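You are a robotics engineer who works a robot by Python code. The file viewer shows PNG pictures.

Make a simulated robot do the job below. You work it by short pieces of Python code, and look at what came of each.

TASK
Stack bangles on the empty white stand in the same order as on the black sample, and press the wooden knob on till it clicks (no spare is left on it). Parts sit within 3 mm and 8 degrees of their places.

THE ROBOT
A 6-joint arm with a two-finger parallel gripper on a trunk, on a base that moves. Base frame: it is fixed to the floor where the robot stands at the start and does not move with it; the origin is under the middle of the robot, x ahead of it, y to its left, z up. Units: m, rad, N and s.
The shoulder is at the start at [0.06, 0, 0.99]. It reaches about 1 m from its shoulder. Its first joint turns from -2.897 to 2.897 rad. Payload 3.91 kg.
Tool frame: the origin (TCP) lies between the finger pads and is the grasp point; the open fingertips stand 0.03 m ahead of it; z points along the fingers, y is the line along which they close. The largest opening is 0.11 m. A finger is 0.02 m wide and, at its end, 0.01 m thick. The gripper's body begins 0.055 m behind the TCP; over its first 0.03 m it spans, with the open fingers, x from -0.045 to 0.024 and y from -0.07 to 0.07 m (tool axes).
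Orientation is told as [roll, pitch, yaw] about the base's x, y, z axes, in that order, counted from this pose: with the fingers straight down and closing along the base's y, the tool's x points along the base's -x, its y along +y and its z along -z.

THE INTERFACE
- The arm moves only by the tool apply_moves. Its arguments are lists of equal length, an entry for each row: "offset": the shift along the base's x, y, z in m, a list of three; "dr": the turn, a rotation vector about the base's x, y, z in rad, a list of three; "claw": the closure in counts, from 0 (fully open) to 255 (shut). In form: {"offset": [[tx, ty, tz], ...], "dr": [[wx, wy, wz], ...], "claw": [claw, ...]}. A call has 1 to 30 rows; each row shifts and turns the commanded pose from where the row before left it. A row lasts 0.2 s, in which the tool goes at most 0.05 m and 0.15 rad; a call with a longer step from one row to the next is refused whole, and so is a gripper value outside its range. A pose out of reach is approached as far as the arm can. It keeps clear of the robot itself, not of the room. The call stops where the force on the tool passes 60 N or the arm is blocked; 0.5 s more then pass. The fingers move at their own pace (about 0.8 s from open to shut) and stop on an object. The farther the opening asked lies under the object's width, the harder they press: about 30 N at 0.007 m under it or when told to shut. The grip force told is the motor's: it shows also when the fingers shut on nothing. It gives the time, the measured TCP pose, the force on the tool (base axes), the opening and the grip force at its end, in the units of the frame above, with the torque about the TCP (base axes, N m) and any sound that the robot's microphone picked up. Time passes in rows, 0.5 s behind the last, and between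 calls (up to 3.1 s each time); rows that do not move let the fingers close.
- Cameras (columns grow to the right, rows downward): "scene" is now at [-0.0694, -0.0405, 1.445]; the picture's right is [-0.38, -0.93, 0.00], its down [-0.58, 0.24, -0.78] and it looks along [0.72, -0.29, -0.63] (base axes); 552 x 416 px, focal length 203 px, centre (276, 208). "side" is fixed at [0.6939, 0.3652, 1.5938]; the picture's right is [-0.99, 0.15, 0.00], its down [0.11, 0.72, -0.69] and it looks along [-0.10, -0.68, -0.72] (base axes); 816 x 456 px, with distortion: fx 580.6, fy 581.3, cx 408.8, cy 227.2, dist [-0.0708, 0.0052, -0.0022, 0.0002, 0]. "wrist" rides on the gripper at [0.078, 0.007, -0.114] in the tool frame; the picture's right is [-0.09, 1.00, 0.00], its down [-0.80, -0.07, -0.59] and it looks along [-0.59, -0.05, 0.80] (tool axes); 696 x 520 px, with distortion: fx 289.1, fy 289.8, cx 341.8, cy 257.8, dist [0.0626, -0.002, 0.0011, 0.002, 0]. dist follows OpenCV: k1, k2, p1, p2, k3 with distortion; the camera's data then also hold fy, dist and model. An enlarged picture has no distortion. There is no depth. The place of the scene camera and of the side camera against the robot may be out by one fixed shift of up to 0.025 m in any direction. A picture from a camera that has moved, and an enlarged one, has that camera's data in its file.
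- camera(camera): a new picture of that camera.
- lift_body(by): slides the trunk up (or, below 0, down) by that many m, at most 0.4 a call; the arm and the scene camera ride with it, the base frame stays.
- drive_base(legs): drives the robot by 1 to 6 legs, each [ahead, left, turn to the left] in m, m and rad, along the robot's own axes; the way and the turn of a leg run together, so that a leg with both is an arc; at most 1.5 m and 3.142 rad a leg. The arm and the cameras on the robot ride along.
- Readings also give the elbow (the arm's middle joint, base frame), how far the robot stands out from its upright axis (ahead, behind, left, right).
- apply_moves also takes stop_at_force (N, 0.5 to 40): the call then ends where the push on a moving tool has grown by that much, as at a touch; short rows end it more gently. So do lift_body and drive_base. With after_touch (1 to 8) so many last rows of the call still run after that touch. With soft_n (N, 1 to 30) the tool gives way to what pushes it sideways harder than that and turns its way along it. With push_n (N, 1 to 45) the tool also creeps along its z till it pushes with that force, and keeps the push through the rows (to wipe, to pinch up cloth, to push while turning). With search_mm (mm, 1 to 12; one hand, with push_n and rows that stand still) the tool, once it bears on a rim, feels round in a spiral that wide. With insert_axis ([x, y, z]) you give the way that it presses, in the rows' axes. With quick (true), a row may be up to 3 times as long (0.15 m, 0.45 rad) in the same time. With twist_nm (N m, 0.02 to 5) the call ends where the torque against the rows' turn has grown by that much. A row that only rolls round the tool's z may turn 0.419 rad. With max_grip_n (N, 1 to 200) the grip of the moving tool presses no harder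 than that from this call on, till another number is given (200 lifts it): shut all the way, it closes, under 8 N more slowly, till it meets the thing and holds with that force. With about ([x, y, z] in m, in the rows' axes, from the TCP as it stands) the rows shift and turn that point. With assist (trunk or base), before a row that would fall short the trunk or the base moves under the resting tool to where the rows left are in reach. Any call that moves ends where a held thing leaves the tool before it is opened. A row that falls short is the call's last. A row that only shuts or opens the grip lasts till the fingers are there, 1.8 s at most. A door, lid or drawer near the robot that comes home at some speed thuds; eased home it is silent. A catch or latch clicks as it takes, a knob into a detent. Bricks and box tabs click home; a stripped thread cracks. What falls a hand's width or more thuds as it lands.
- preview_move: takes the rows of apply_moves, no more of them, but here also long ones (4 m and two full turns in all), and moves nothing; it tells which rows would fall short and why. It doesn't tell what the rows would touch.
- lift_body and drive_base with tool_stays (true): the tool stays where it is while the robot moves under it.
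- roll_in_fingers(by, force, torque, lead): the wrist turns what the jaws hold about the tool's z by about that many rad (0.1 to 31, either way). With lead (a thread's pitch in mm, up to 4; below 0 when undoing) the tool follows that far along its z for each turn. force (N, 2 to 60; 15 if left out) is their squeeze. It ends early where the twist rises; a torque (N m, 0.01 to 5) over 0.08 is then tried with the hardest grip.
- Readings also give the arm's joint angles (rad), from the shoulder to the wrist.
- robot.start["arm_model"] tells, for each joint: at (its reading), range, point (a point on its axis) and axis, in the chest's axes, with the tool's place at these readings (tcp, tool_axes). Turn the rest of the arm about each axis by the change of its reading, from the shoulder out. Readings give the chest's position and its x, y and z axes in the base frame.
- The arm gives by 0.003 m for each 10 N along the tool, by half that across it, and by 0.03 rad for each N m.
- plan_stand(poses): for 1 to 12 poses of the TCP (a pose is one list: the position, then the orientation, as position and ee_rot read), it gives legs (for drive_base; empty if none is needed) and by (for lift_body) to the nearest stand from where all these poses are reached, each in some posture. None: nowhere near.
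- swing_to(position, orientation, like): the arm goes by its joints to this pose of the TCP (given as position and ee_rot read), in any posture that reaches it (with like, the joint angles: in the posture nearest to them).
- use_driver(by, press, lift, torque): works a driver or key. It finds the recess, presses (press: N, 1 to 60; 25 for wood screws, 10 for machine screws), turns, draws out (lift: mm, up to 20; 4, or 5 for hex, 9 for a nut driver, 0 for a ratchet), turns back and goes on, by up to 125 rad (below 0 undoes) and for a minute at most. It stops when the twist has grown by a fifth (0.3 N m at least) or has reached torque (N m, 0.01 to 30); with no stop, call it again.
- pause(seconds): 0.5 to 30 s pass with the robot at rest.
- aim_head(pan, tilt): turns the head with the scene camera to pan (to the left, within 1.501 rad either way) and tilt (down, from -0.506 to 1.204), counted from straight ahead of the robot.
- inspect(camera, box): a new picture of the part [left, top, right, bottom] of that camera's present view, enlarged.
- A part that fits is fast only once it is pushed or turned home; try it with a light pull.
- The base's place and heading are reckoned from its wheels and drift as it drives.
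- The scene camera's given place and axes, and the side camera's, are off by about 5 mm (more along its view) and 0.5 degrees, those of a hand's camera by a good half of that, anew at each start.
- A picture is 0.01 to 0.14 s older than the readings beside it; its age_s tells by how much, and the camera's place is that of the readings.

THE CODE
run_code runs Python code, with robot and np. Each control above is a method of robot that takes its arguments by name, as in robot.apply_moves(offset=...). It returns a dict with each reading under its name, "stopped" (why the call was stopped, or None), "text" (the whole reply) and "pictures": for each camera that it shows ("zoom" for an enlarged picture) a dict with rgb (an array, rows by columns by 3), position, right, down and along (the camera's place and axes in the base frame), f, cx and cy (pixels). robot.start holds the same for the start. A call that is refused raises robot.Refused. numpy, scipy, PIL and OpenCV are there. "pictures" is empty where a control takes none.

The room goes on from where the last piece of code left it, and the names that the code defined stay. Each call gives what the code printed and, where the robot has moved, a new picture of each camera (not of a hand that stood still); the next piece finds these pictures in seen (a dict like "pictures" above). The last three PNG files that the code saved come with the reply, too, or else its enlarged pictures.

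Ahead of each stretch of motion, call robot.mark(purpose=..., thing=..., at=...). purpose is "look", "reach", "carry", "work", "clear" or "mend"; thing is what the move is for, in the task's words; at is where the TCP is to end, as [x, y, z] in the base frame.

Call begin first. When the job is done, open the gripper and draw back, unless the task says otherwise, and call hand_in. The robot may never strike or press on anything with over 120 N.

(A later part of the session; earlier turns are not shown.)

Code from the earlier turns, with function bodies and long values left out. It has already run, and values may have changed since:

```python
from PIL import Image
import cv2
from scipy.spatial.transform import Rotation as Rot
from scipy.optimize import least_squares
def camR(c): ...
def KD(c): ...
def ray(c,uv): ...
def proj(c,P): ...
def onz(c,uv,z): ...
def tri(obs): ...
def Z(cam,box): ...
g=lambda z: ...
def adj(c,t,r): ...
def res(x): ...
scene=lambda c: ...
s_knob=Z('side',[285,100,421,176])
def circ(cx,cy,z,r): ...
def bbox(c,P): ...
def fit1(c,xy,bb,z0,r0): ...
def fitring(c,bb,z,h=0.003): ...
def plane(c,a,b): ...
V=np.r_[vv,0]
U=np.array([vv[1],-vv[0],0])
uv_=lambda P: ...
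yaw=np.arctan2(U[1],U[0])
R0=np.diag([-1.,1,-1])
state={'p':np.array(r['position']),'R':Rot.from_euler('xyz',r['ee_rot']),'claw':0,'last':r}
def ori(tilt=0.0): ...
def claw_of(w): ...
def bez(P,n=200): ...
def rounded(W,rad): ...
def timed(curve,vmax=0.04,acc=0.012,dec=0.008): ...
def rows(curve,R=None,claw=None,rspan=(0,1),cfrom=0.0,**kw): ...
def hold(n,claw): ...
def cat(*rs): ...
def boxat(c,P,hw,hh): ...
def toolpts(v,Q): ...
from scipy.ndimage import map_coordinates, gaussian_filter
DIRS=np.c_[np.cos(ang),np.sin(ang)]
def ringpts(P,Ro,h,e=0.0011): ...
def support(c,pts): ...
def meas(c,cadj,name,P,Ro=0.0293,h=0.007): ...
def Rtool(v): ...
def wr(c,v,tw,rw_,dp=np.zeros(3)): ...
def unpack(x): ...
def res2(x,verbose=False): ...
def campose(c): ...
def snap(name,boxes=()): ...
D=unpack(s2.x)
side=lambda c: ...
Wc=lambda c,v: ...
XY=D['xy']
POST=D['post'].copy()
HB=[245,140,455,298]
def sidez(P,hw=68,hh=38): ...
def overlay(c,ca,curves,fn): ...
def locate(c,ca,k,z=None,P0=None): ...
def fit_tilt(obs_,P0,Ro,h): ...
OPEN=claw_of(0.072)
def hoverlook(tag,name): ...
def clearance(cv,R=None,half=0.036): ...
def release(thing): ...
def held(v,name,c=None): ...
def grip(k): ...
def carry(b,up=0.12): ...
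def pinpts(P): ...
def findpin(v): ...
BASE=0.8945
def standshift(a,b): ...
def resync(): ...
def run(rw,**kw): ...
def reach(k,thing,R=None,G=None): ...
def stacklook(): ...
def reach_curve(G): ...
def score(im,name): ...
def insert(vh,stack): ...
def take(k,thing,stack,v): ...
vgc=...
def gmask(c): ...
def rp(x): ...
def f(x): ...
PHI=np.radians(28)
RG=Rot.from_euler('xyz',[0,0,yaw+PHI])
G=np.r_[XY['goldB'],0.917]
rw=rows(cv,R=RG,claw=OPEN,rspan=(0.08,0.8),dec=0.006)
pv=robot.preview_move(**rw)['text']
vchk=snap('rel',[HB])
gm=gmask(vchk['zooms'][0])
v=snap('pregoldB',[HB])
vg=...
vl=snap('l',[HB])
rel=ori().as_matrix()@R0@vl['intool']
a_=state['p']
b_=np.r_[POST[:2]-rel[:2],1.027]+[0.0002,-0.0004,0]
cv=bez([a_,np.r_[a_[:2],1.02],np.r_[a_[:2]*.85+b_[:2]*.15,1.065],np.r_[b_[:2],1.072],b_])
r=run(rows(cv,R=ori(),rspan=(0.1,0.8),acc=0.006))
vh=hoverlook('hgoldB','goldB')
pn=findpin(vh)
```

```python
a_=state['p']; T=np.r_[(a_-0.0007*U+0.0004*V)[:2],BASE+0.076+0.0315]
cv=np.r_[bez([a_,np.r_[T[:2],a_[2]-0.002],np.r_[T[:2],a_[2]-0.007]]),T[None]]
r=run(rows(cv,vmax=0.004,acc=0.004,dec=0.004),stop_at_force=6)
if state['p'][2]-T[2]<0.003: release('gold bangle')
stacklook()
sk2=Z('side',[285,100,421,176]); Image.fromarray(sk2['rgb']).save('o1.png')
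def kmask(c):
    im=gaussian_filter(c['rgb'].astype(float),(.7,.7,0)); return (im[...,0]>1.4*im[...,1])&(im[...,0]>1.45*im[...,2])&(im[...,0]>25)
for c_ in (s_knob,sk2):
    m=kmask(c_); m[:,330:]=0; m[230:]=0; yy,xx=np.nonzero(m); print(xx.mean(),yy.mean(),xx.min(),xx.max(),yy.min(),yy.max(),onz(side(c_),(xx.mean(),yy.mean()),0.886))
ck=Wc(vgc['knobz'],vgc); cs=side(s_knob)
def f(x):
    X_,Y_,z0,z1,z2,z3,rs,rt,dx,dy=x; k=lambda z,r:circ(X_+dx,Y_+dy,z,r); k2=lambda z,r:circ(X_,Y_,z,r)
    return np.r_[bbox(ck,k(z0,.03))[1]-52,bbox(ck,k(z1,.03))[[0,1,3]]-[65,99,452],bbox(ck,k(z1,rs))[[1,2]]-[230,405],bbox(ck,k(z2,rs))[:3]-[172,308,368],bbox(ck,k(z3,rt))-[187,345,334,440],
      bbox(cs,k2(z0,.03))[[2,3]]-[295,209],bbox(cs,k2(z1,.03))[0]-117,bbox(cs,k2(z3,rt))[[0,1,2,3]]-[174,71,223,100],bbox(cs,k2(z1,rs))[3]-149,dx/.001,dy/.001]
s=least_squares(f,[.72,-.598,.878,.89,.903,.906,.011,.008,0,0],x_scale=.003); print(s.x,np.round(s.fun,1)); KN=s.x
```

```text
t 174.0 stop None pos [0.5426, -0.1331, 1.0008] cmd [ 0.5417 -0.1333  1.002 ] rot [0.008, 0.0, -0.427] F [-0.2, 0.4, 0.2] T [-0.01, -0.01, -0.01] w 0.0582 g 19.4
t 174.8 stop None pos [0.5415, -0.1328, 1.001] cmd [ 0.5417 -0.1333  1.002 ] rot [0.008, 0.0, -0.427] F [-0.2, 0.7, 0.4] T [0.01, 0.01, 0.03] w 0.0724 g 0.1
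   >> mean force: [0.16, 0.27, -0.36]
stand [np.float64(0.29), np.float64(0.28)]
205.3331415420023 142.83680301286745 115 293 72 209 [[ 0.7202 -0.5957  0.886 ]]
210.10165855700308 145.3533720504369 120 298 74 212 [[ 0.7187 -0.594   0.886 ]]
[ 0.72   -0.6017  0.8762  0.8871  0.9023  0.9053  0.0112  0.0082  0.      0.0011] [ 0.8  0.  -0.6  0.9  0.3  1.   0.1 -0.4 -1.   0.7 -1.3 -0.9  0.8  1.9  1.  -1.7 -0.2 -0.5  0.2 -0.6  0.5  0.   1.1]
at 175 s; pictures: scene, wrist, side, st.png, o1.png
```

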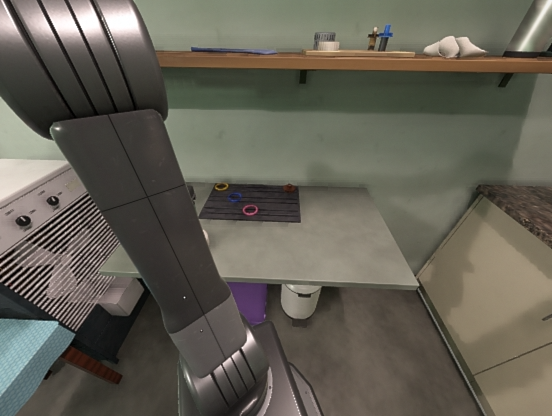

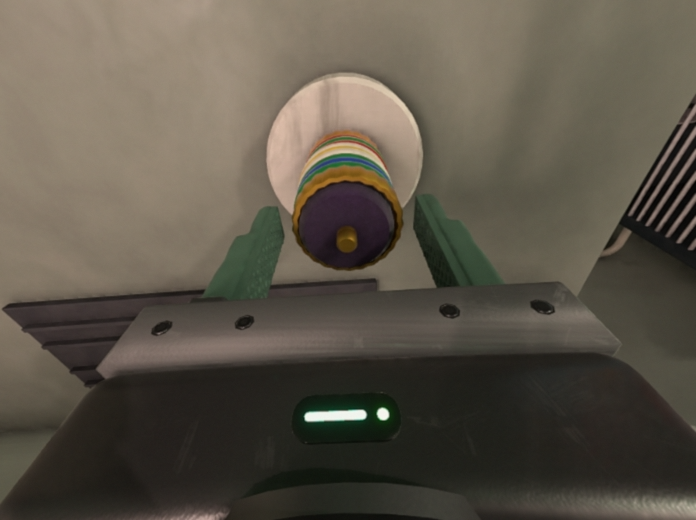

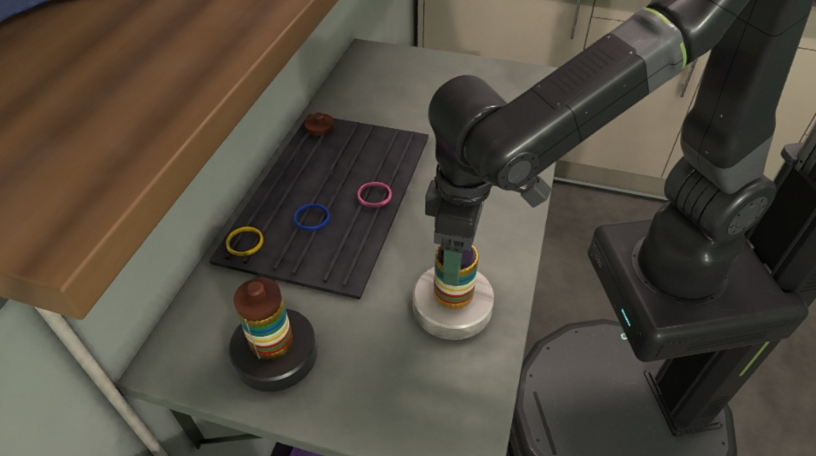

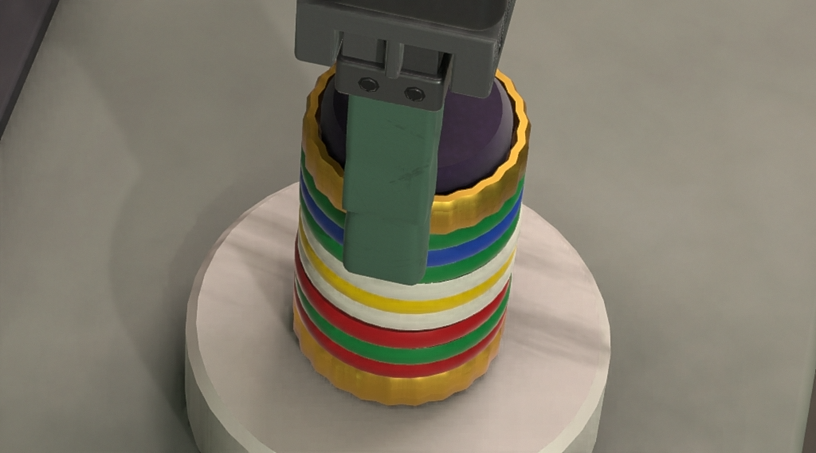

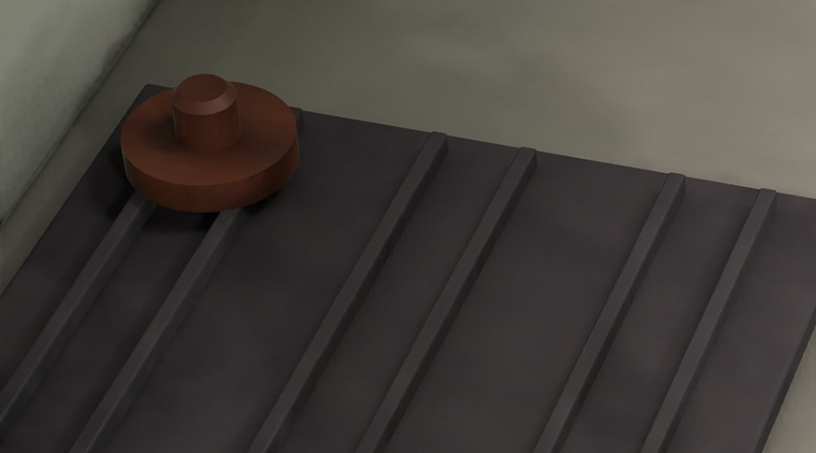

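```python
TK=0.07; K=np.array([0.7186,-0.597]); G=np.r_[K,0.932]-0.0016*U
cv=reach_curve(G); print(clearance(cv))
rw=rows(cv,R=ori(TK),claw=claw_of(0.042),cfrom=0.3,rspan=(0.2,0.7),dec=0.006); pv=robot.preview_move(**rw)['text']; print(pv); assert 'every row' in pv
robot.mark(purpose='reach',thing='wooden knob',at=[G[0],G[1],0.922])
r=run(rw,max_grip_n=200); vk=snap('preknob',[HB]); print(vk['p'],vk['rot']); stacklook()
def knobpts(P): return np.concatenate([circ(P[0],P[1],P[2]+z,r) for z,r in ((0,.03),(0.0115,.03),(0.0265,.0112),(0.0295,.0082))])
def findknob(v,fn='o1.png'):
    c=v['zooms'][0]; ca=Wc(c,v); m=kmask(c); nl,lab,st_,cen=cv2.connectedComponentsWithStats(m.astype(np.uint8)); i=1+st_[1:,4].argmax(); yy,xx=np.nonzero(lab==i); ms=(np.c_[xx,yy]@DIRS.T).max(0)
    s=least_squares(lambda x:support(ca,knobpts(x))-ms,toolpts(v,[[0,0,0.045]])[0],x_scale=.003,loss='cauchy',f_scale=2); P=s.x
    print('knob bottom centre',P,'rel uvz',uv_(P-v['p']),np.round(s.fun))
    overlay(c,ca,[circ(P[0],P[1],P[2]+z,r) for z,r in ((0.0115,.03),(0.0295,.0082))],fn); v['rel']=P-v['p']; return P
findknob(vk); Image.fromarray(sidez(np.r_[K,0.9])['rgb']).save('o2.png')
```

```text
0.010806934581140154
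every row is in reach
t 179.7 stop None pos [0.7172, -0.595, 0.9298] cmd [ 0.7171 -0.5963  0.932 ] rot [0.001, -0.069, -0.434] F [-0.1, 0.6, -0.3] T [0.01, -0.04, 0.01] w 0.0423 g 0.1
[ 0.7167 -0.5953  0.9299] [ 0.001  -0.0684 -0.4308]
stand [np.float64(0.28), np.float64(0.31)]
knob bottom centre [ 0.7198 -0.5978  0.8747] rel uvz [[ 0.0038 -0.001  -0.0552]] [ 1.  7. -2. -1.  0.  2. 17.  9. -1. -1.  1. -0.  0.  0.  1. -2.]
at 180 s; pictures: scene, wrist, side, st.png, o1.png, o2.png
```

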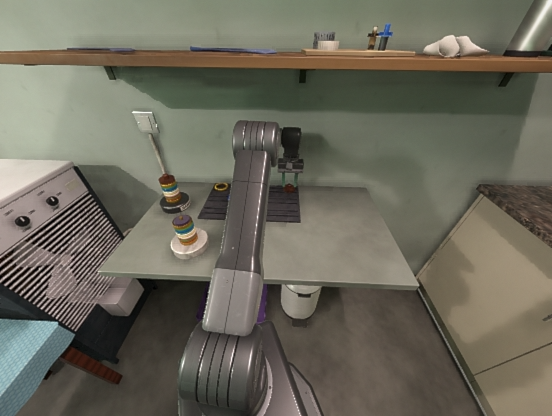

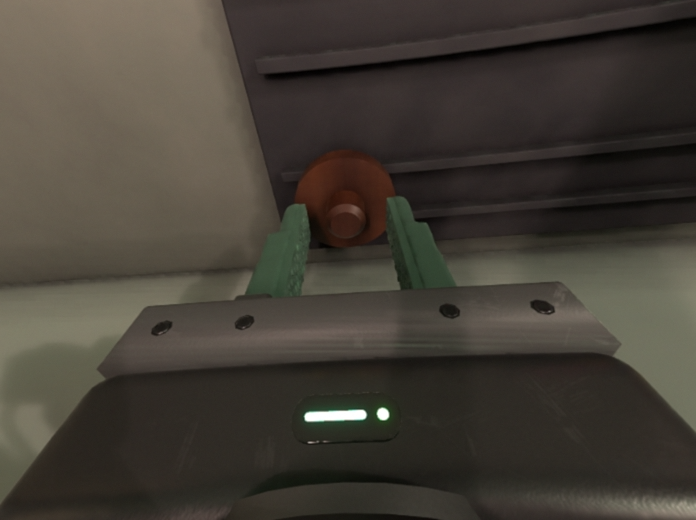

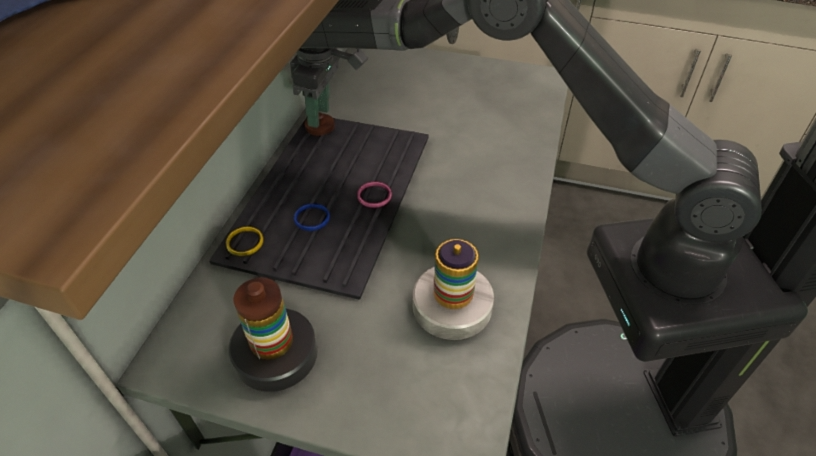

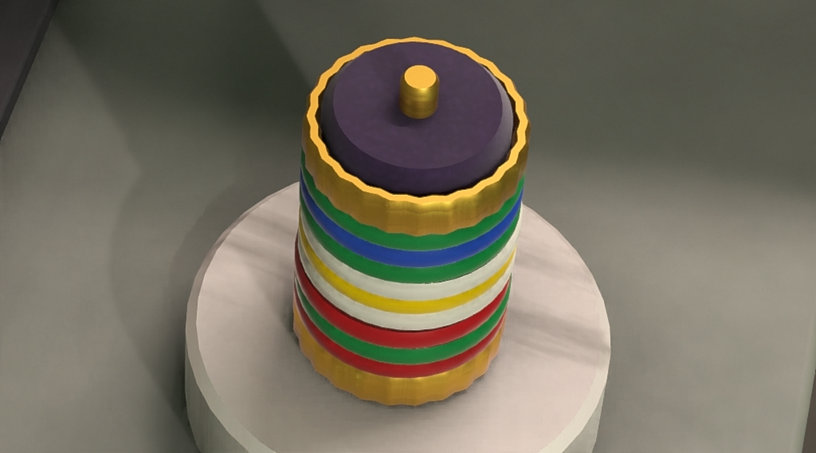

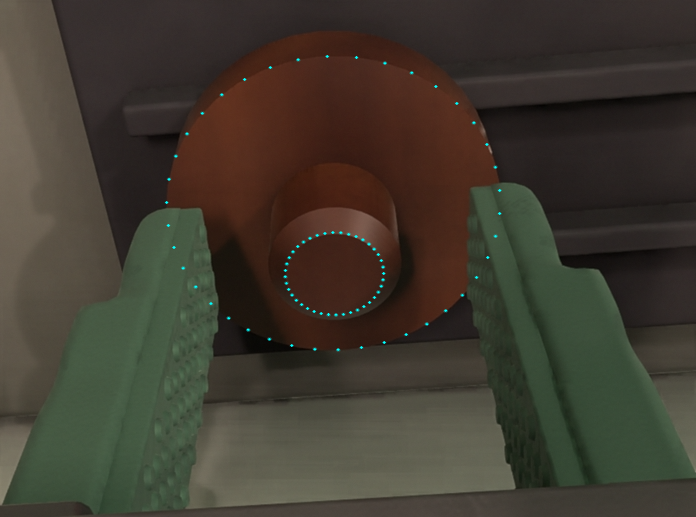

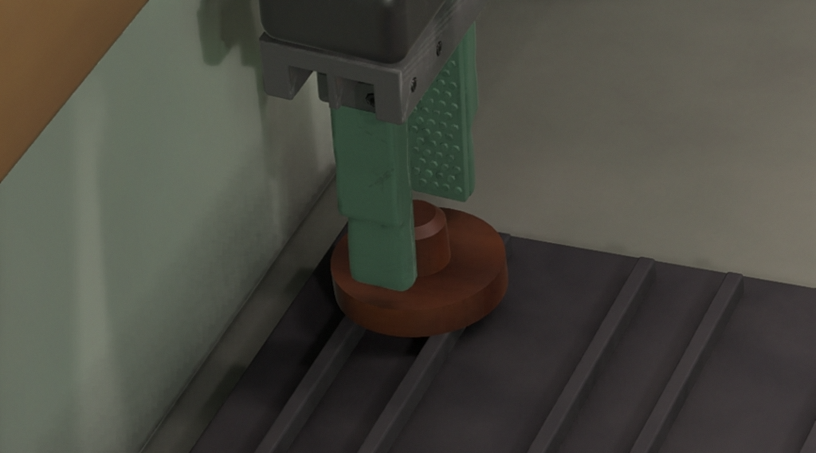

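```python
sh=-0.0005*V+0.0003*U
r=run(dict(offset=[[sh[0],sh[1],-0.003],[0,0,-0.0025],[0,0,-0.002],[0,0,-0.002]],dr=[[0,0,0]]*4,claw=[state['claw']]*4),stop_at_force=3)
if not r['stopped']: r=run(cat(hold(1,255),hold(1,255)))
def knobpts(P): return np.concatenate([circ(P[0],P[1],P[2]+z,r) for z,r in ((0,.0295),(0.0113,.0295),(0.026,.011),(0.029,.0081))])
vk2=snap('gknob',[HB]); findknob(vk2); Image.fromarray(sidez(np.r_[K,0.9])['rgb']).save('o2.png')
```

```text
t 180.8 stop None pos [0.7159, -0.5962, 0.9209] cmd [ 0.7172 -0.5969  0.9225] rot [0.0, -0.066, -0.431] F [-0.9, 0.9, -0.4] T [0.0, 0.0, 0.03] w 0.0423 g 0.1
t 182.0 stop None pos [0.7192, -0.5959, 0.9201] cmd [ 0.7172 -0.5969  0.9225] rot [0.003, -0.065, -0.432] F [0.0, 0.6, -0.4] T [-0.02, -0.01, 0.01] w 0.0205 g 29.7
   >> mean force: [0.18, 0.07, -0.17]
knob bottom centre [ 0.7178 -0.597   0.8765] rel uvz [[ 0.0017 -0.     -0.0424]] [-1.  0. 15. 39. 33. 36.  7. -1. -1.  1.  1. -0. -0.  0.  1. -0.]
at 182 s; pictures: scene, wrist, side, o1.png, o2.png
```

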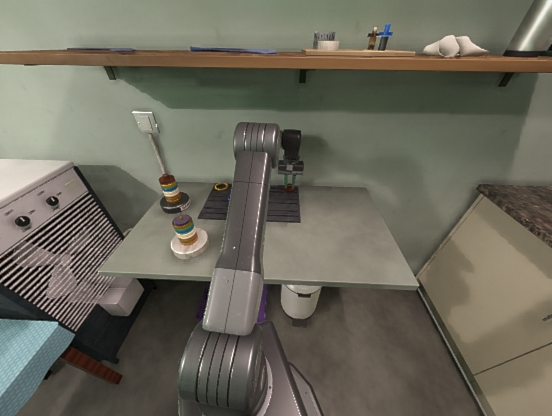

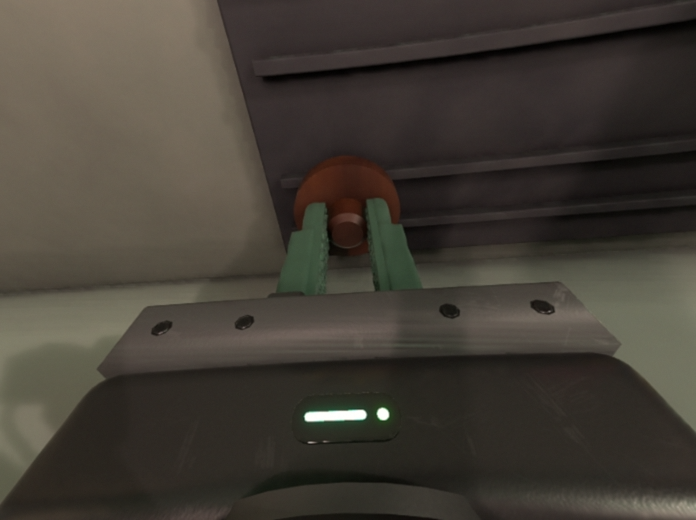

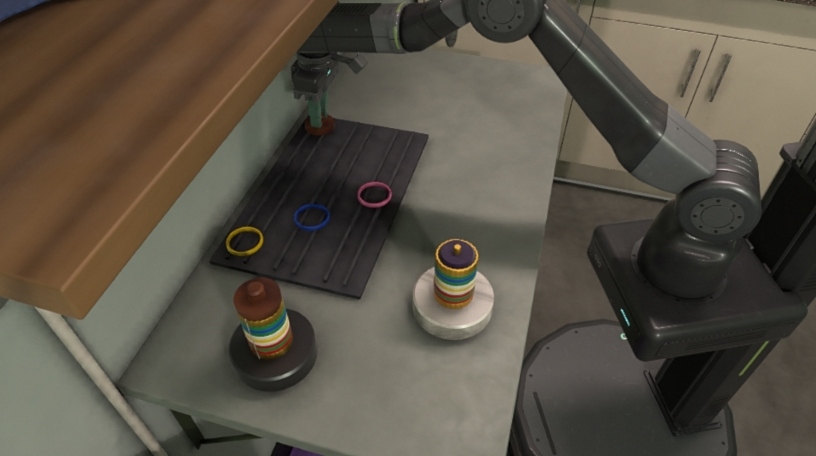

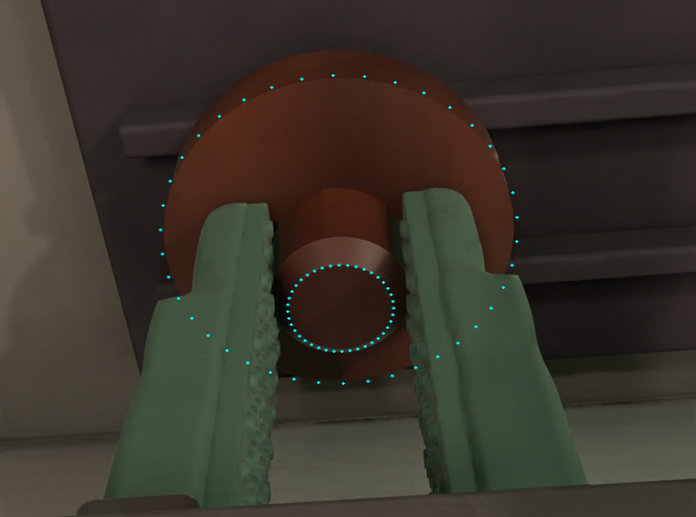

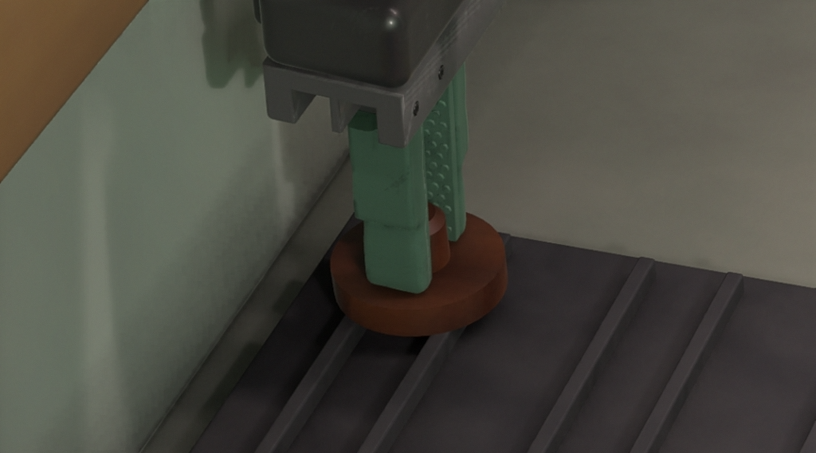

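```python
a_=state['p']; b_=np.r_[POST[:2],1.049]-0.002*U
cv=np.r_[a_[None],bez([a_+[0,0,0.015],np.r_[a_[:2],1.01]-0.01*U,np.r_[a_[:2]*.7+b_[:2]*.3,1.08],np.r_[b_[:2],1.092],b_])]
d=np.linalg.norm(cv[:,:2]-POST[:2],axis=1); print(cv[(d<0.075)&(d>0.01),2].min(),cv[:,2].max(),cv[cv@U>0.84,2].max())
robot.mark(purpose='carry',thing='wooden knob',at=[b_[0],b_[1],1.041])
r=run(rows(cv,acc=0.006)); assert not r['stopped']
vk3=snap('hknob',[HB,[265,50,425,170]]); print(vk3['p'],vk3['rot'])
sk3=sidez(POST+[0,0,0.005]); Pk=vk3['p']+0.002*U-[0,0,0.043]; print(Pk)
Pc=np.r_[POST[:2],Pk[2]]
overlay(sk3,side(sk3),[circ(*Pc,0.0297),circ(*(Pc+[0,0,0.0115]),0.0297)],'o2.png'); print(bbox(side(sk3),knobpts(Pc)))
m=kmask(sk3); m[330:]=0; m&=(sk3['rgb'][...,1]<2.2*sk3['rgb'][...,2].astype(float)); m=cv2.morphologyEx(m.astype(np.uint8),cv2.MORPH_OPEN,np.ones((7,7))); yy,xx=np.nonzero(m); print(xx.min(),xx.max(),yy.max())
c_=vk3['zooms'][1]; overlay(c_,Wc(c_,vk3),[circ(POST[0],POST[1],0.8925,0.06),circ(POST[0],POST[1],0.8625,0.06)],'o1.png'); Image.fromarray(vk3['zooms'][0]['rgb']).save('o3.png')
```

```text
1.0606920738649486 1.0714705967976883 1.0168277675702608
t 187.2 stop None pos [0.543, -0.1314, 1.0478] cmd [ 0.5405 -0.133   1.049 ] rot [0.001, -0.065, -0.432] F [-1.5, -0.7, -1.0] T [0.01, -0.03, -0.03] w 0.0205 g 30.2
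[ 0.5428 -0.1339  1.0464] [ 0.0004 -0.0641 -0.4322]
[ 0.5446 -0.1348  1.0034]
[280.481   65.7154 547.7592 294.6221]
280 541 287
at 187 s; pictures: scene, wrist, side, o2.png, o1.png, o3.png
```

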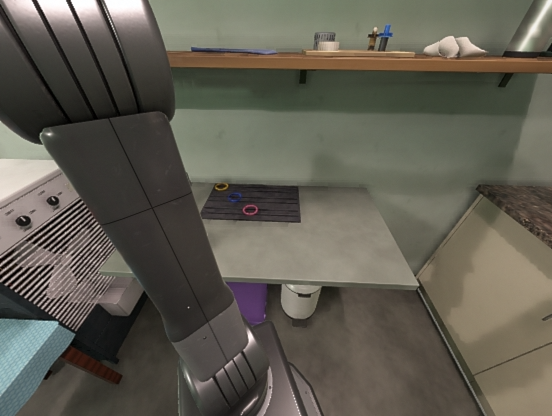

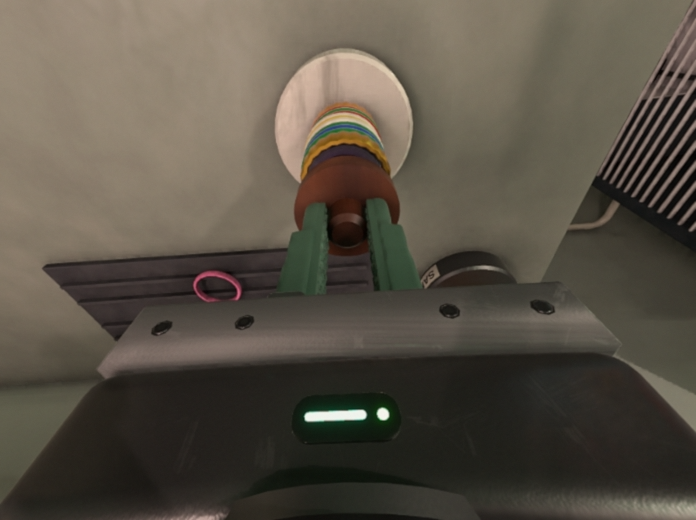

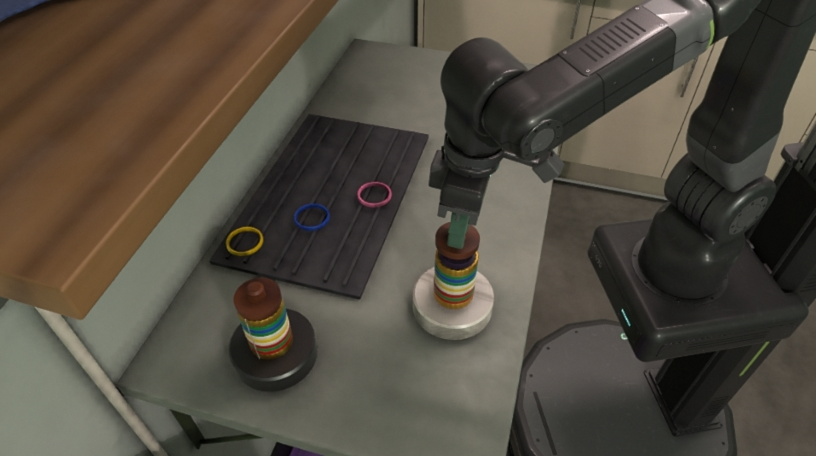

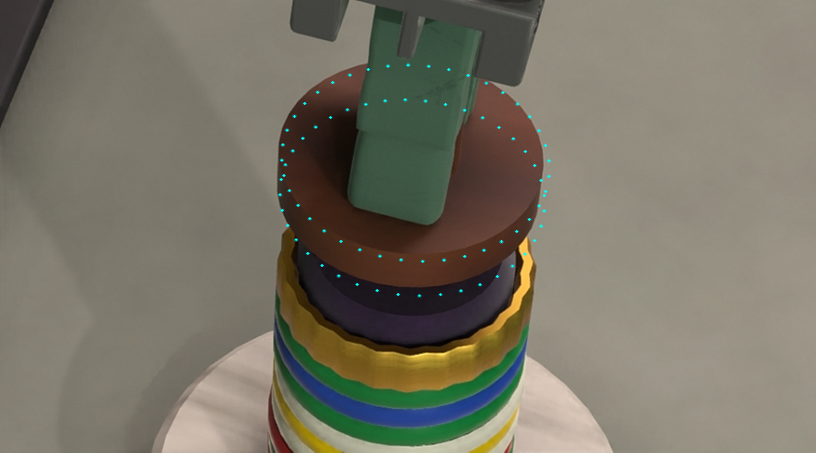

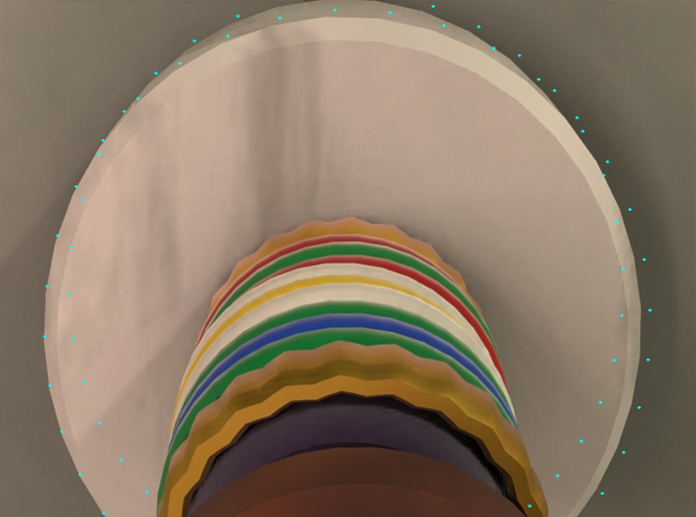

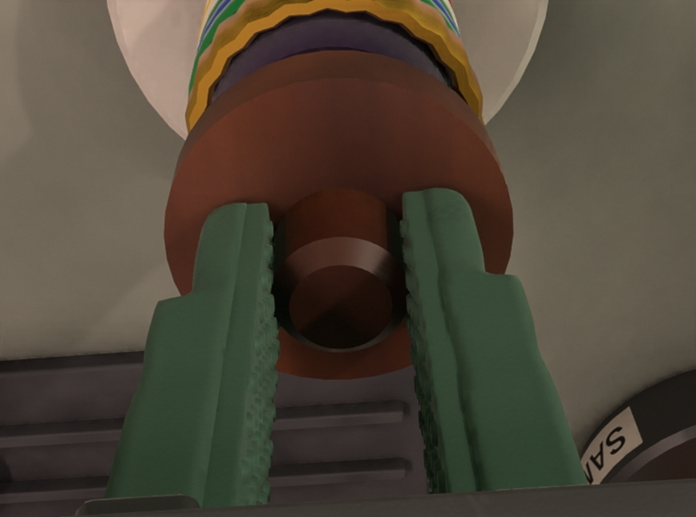

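```python
sh=-0.0008*U-0.0006*V
offs=[[sh[0],sh[1],-0.002]]+[[0,0,-0.002]]*8
robot.mark(purpose='work',thing='wooden knob',at=[b_[0],b_[1],1.030])
r=run(dict(offset=offs,dr=[[0,0,0]]*9,claw=[255]*9),stop_at_force=4); print(r['text'])
vk4=snap('tknob',[HB]); print(vk4['p']); sk4=sidez(POST+[0,0,0.005])
```

```text
t 189.2 stop stopped in row 8: the force on the tool changed by as much as was asked; the commanded pose now lies on the row's line, as far along as the tool got pos [0.5415, -0.1335, 1.0363] cmd [ 0.5395 -0.1332  1.0363] rot [0.002, -0.069, -0.434] F [1.2, 1.6, -0.7] T [0.05, -0.04, 0.02] w 0.0205 g 30.0
time_s: 189.2
position: [0.5415, -0.1335, 1.0363]
ee_rot: [0.002, -0.069, -0.434]
contact_force: [1.2, 1.6, -0.7]
wrist_torque: [0.05, -0.04, 0.02]
gripper_width: 0.0205
finger_force: 30.0
joint angles: [-0.305, 0.312, 0.0, 1.627, -0.047, 1.15, 0.757]
elbow: [0.2026, -0.1627, 1.4158]
joints allow a turn about the tool's z of: [2.269, -3.665]
trunk travel left (down, up): [-0.405, 0.135]
robot x, y, heading: [0.0632, -0.1892, -0.0]
stands out: [0.522, 0.28, 0.28, 0.28]
chest position: [0.0634, -0.1871, 0.9898]
chest axes: [[1.0, 0.0, -0.0009], [0.0, 1.0, -0.0004], [0.0009, 0.0004, 1.0]]
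head pan, tilt: [-0.386, 0.679]
stopped in row 8: the force on the tool changed by as much as was asked; the commanded pose now lies on the row's line, as far along as the tool got
[ 0.5395 -0.1338  1.0356]
at 189 s; pictures: scene, wrist, side, 316_zoom.png, 317_zoom.png
```

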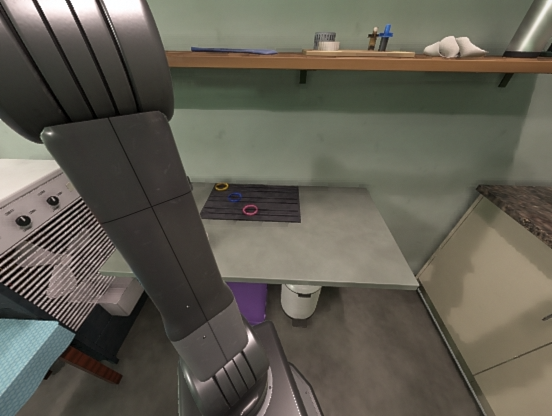

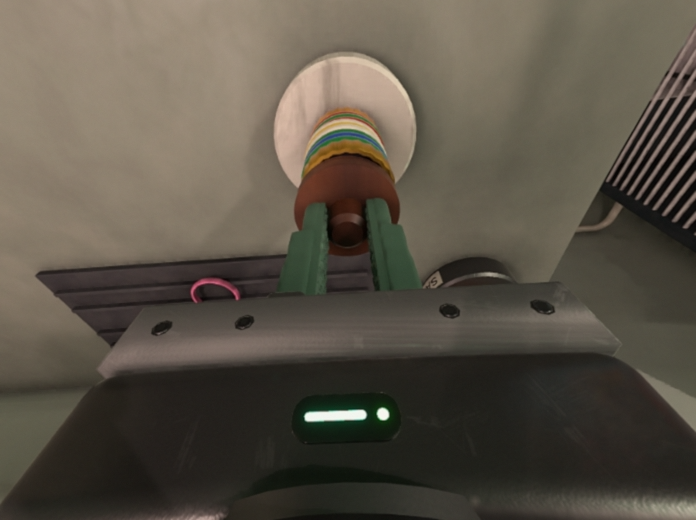

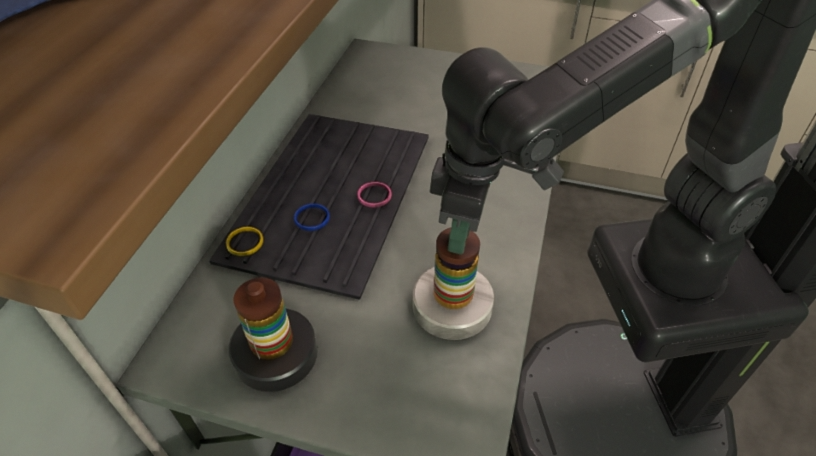

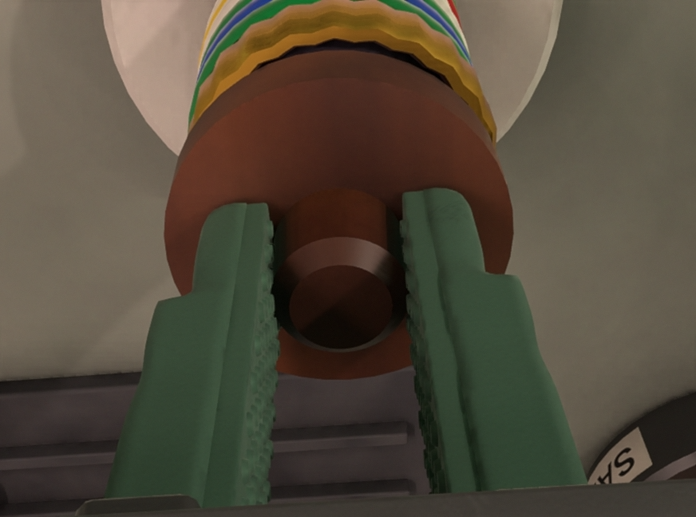

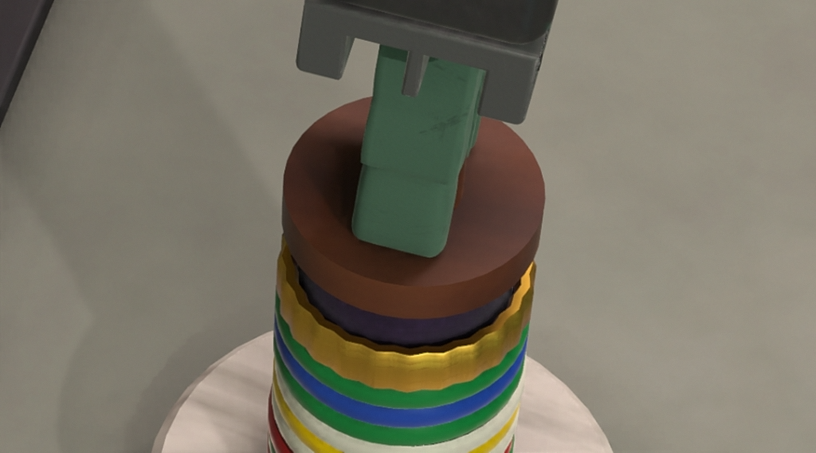

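```python
rw=hold(7,255); rw['offset']=[[0.0003,0.0003,0]]+[[0,0,0]]*6
r=run(rw,push_n=22,insert_axis=[0,0,-1]); print(r['text'])
vk5=snap('pknob',[HB]); print(vk5['p']); sk5=sidez(POST+[0,0,0.005])
```

```text
t 190.8 stop None pos [0.5408, -0.1314, 1.0292] cmd [ 0.5398 -0.1329  1.0363] rot [0.007, -0.076, -0.434] F [1.9, 0.8, 23.0] T [0.0, 0.0, -0.01] w 0.0205 g 29.9
   >> mean force: [1.58, 0.98, 16.84]
   >> heard: snap
time_s: 190.8
position: [0.5408, -0.1314, 1.0292]
ee_rot: [0.007, -0.076, -0.434]
contact_force: [1.9, 0.8, 23.0]
mean force: [1.58, 0.98, 16.84]
wrist_torque: [0.0, 0.0, -0.01]
gripper_width: 0.0205
finger_force: 29.9
joint angles: [-0.307, 0.323, 0.0, 1.641, -0.052, 1.119, 0.761]
elbow: [0.2056, -0.1622, 1.4174]
joints allow a turn about the tool's z of: [2.094, -3.665]
trunk travel left (down, up): [-0.405, 0.135]
robot x, y, heading: [0.0632, -0.1892, -0.0]
stands out: [0.522, 0.28, 0.28, 0.28]
chest position: [0.0621, -0.1866, 0.9895]
chest axes: [[1.0, 0.0, 0.0005], [0.0, 1.0, -0.0002], [-0.0005, 0.0002, 1.0]]
head pan, tilt: [-0.386, 0.679]
heard: snap
[ 0.5407 -0.133   1.0286]
at 191 s; pictures: scene, wrist, side, 321_zoom.png, 322_zoom.png
```

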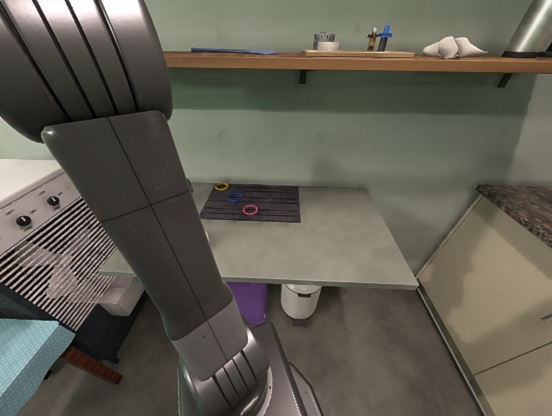

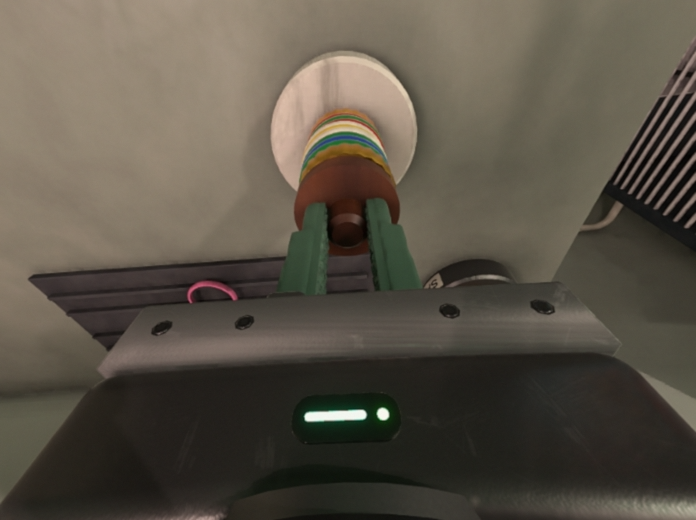

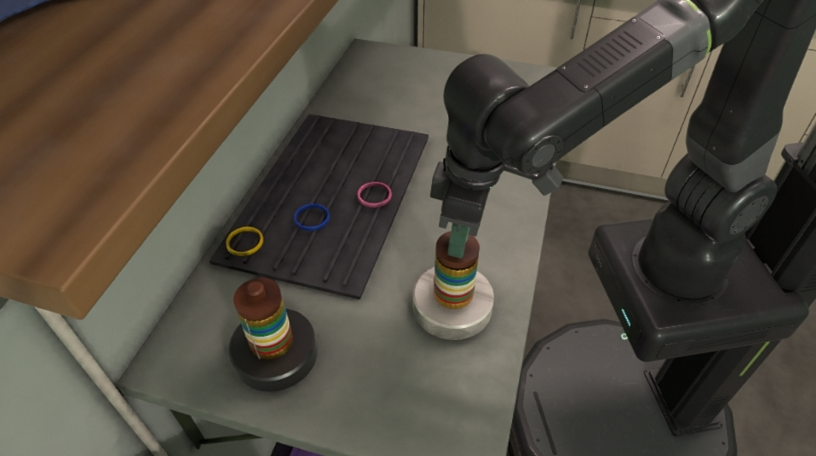

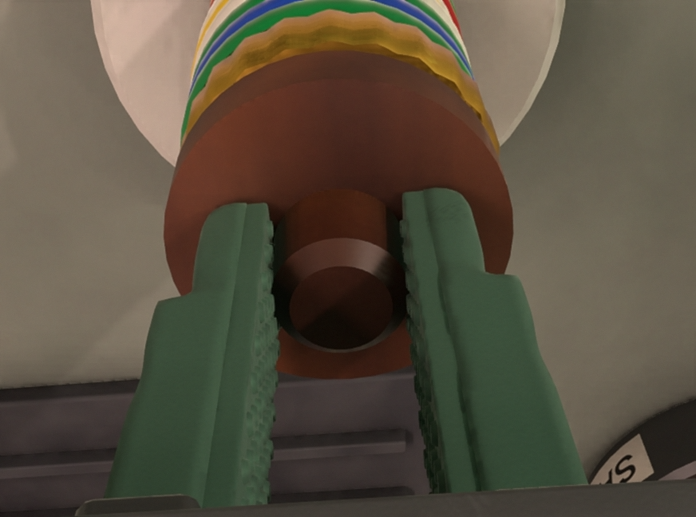

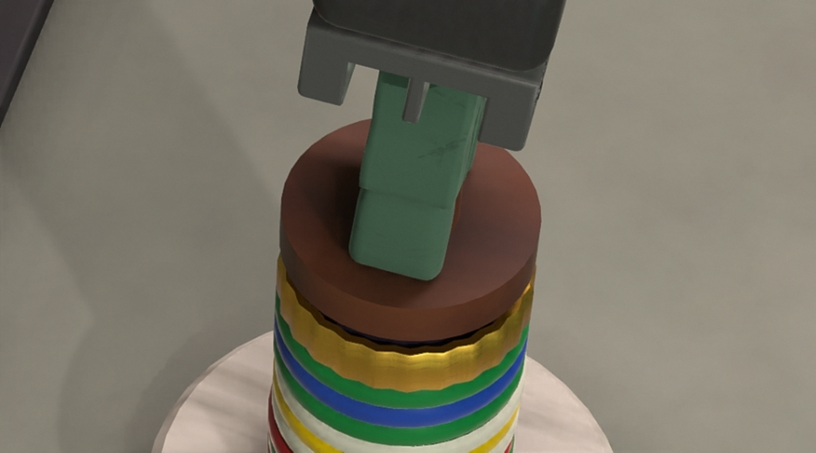

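```python
def up(d,n=1):
    return run(cat(dict(offset=[[0,0,d/n]]*n,dr=[[0,0,0]]*n,claw=[255]*n)))
r=up(0.002); Fz=r['contact_force'][2]
for i in range(3):
    if Fz<-2.8 or r['position'][2]>1.0335: break
    d=float(np.clip((Fz+4)*0.00028,0.0005,0.006)); r=up(d,2 if d>0.002 else 1); Fz=r['contact_force'][2]
r=robot.pause(seconds=0.5); print(r['position'],r['contact_force'],r.get('mean force'),[l for l in r['text'].splitlines() if 'heard' in l])
sk6=sidez(POST+[0,0,0.005])
```

```text
t 191.3 stop None pos [0.5409, -0.1314, 1.0292] cmd [ 0.5398 -0.1329  1.0383] rot [0.006, -0.072, -0.434] F [0.9, 0.8, 16.5] T [-0.03, 0.07, 0.0] w 0.0205 g 30.0
t 191.9 stop None pos [0.541, -0.1314, 1.0292] cmd [ 0.5398 -0.1329  1.044 ] rot [0.004, -0.072, -0.434] F [1.2, 1.6, 1.5] T [-0.02, -0.1, 0.02] w 0.0205 g 30.3
t 192.3 stop None pos [0.5409, -0.1315, 1.0293] cmd [ 0.5398 -0.1329  1.0456] rot [0.005, -0.07, -0.431] F [1.0, 3.1, -1.9] T [0.0, -0.14, 0.01] w 0.0205 g 30.1
t 192.7 stop None pos [0.5409, -0.1314, 1.0293] cmd [ 0.5398 -0.1329  1.0462] rot [0.003, -0.073, -0.43] F [4.3, -0.4, -1.8] T [-0.02, -0.18, 0.04] w 0.0205 g 29.9
[0.5408, -0.1314, 1.0293] [3.4, 0.9, -1.8] [3.53, 0.81, -1.65] []
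at 193 s; pictures: scene, wrist, side, 329_zoom.png
```

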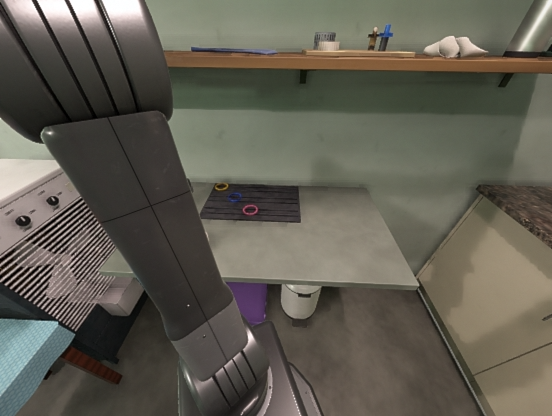

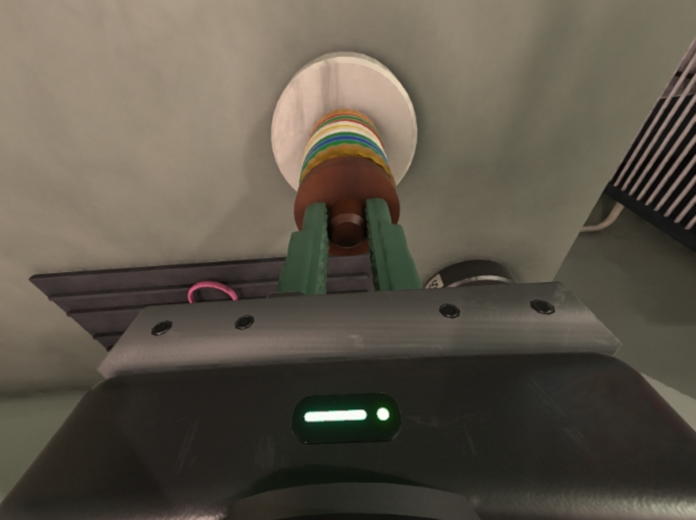

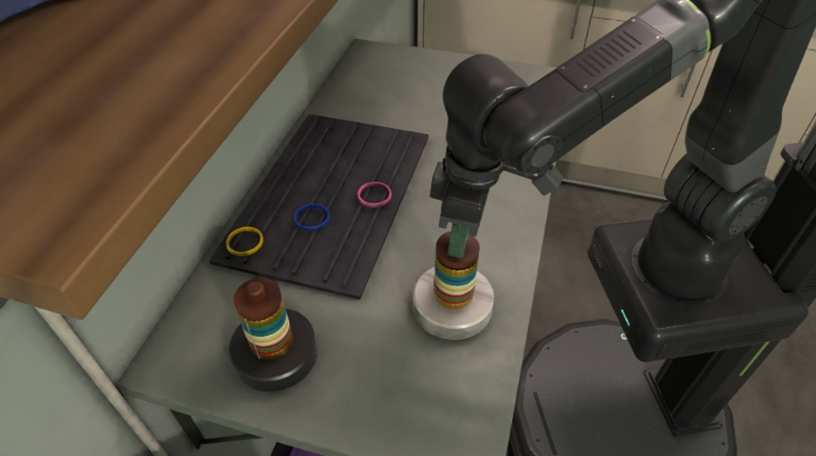

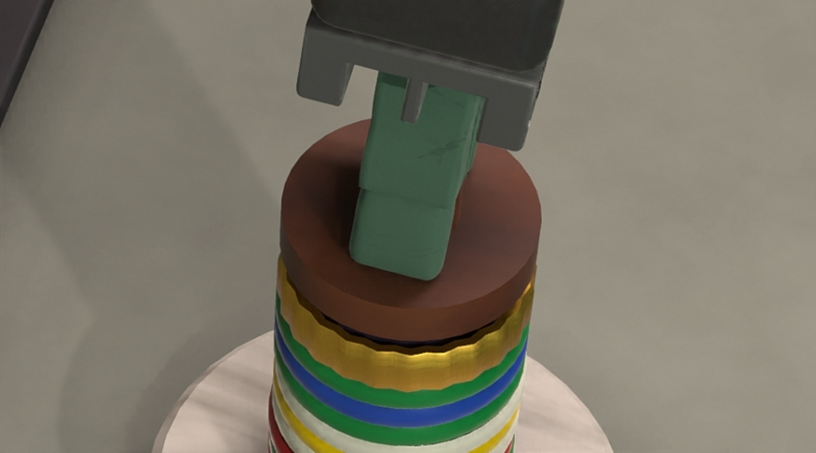

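```python
r=run(cat(dict(offset=[[0.0006,0.0001,0.001]],dr=[[0,0,0]],claw=[255]),hold(3,255)))
sk7=sidez(POST+[0,0,0.005]); print(np.abs(gaussian_filter(sk7['rgb'].astype(float)-sk5['rgb'],(1,1,0)))[300:360,380:440].max())
```

```text
t 194.1 stop None pos [0.541, -0.1315, 1.0293] cmd [ 0.5404 -0.1328  1.0472] rot [0.003, -0.071, -0.43] F [-0.3, 2.0, -5.0] T [-0.01, -0.07, 0.02] w 0.0205 g 29.8
   >> mean force: [-0.75, 1.91, -4.62]
31.835373034122846
at 194 s; pictures: scene, wrist, side, 332_zoom.png
```

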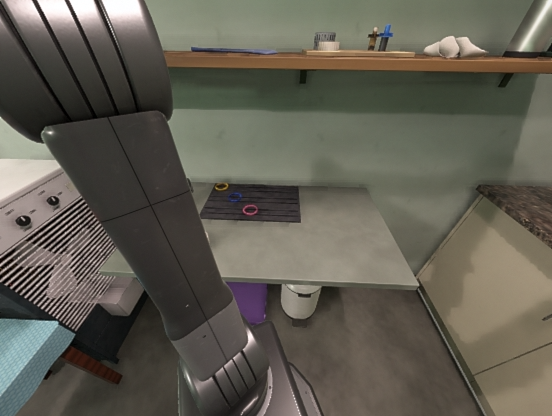

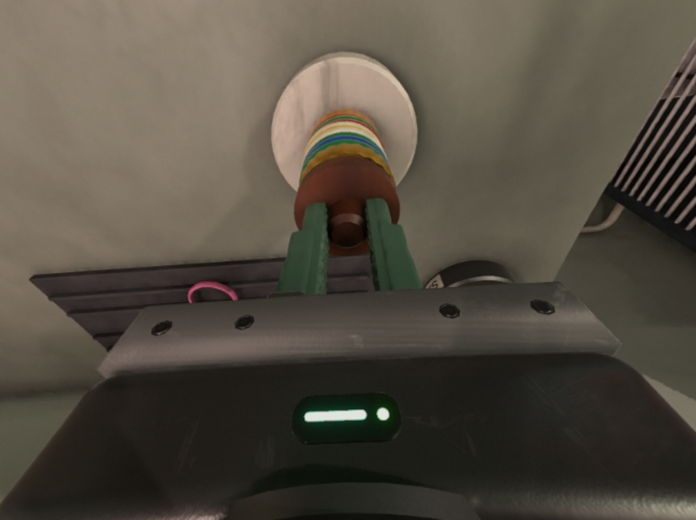

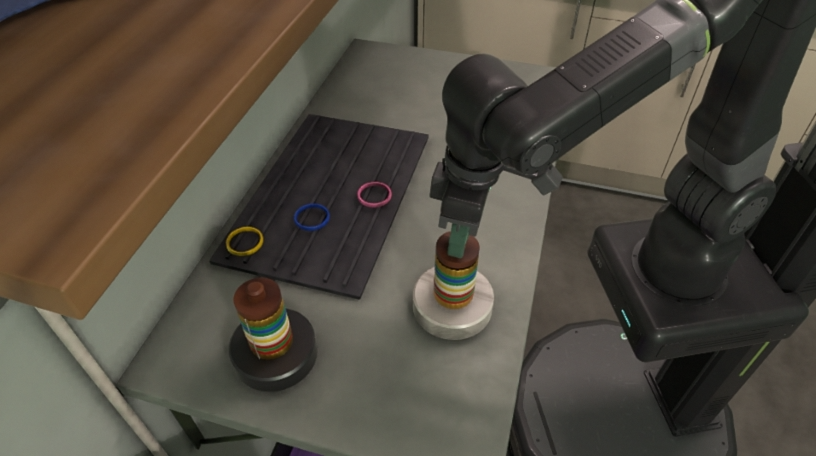

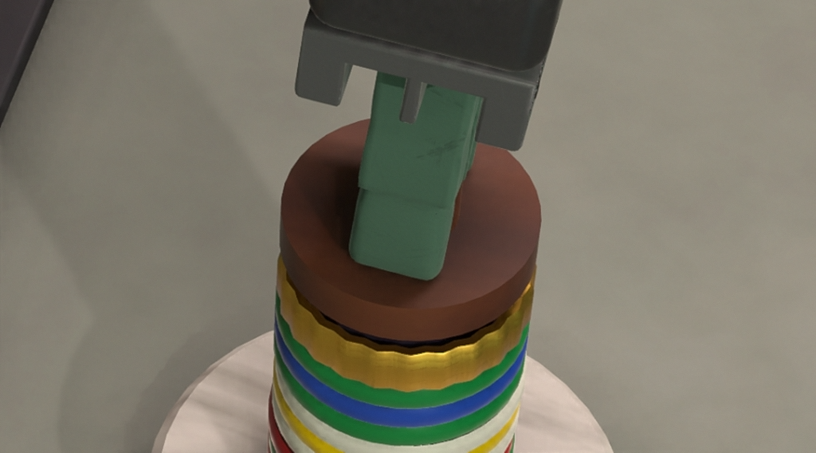

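```python
state['p']=np.array([0.541,-0.1318,1.0305]); E_=state['p']+[0,0,0.10]-0.08*U
robot.mark(purpose='clear',thing='wooden knob',at=E_.tolist())
r=run(hold(1,claw_of(0.05))); assert r['gripper_width']>0.04
r=run(rows(bez([state['p'],state['p']+[0,0,0.07],E_]),claw=0))
stacklook(); fa=sidez(POST-[0,0,0.04],100,56); fb=Z('side',[175,274,375,386])
Image.fromarray(np.hstack([fa['rgb'][:,150:666],fb['rgb'][:,150:666]])).save('o1.png')
c_=robot.camera(camera='wrist')['pictures']['wrist']; Image.fromarray(Z('wrist',boxat(c_,POST-[0,0,0.04],80,60))['rgb']).save('o2.png')
sall=Z('side',[200,100,440,300])
for k in ('yel1','blueB','pink'):
    o=locate(sall,side(sall),k); print(k,o and o[0]-XY[k])
```

```text
t 195.8 stop None pos [0.5409, -0.1317, 1.0295] cmd [ 0.541  -0.1318  1.0305] rot [0.003, -0.071, -0.43] F [-1.2, -0.9, -0.2] T [0.02, -0.01, 0.0] w 0.0498 g 0.2
   >> mean force: [0.64, 0.63, -0.48]
t 197.8 stop None pos [0.4677, -0.0994, 1.1308] cmd [ 0.4683 -0.0984  1.1305] rot [0.003, -0.071, -0.43] F [0.1, 0.2, -0.4] T [-0.01, 0.03, 0.0] w 0.1097 g 0.0
stand [np.float64(0.71), np.float64(0.63)]
yel1 [-0.001   0.0012]
blueB [-0.0009  0.0015]
pink [-0.0011  0.001 ]
at 198 s; pictures: scene, wrist, side, st.png, o1.png, o2.png
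```

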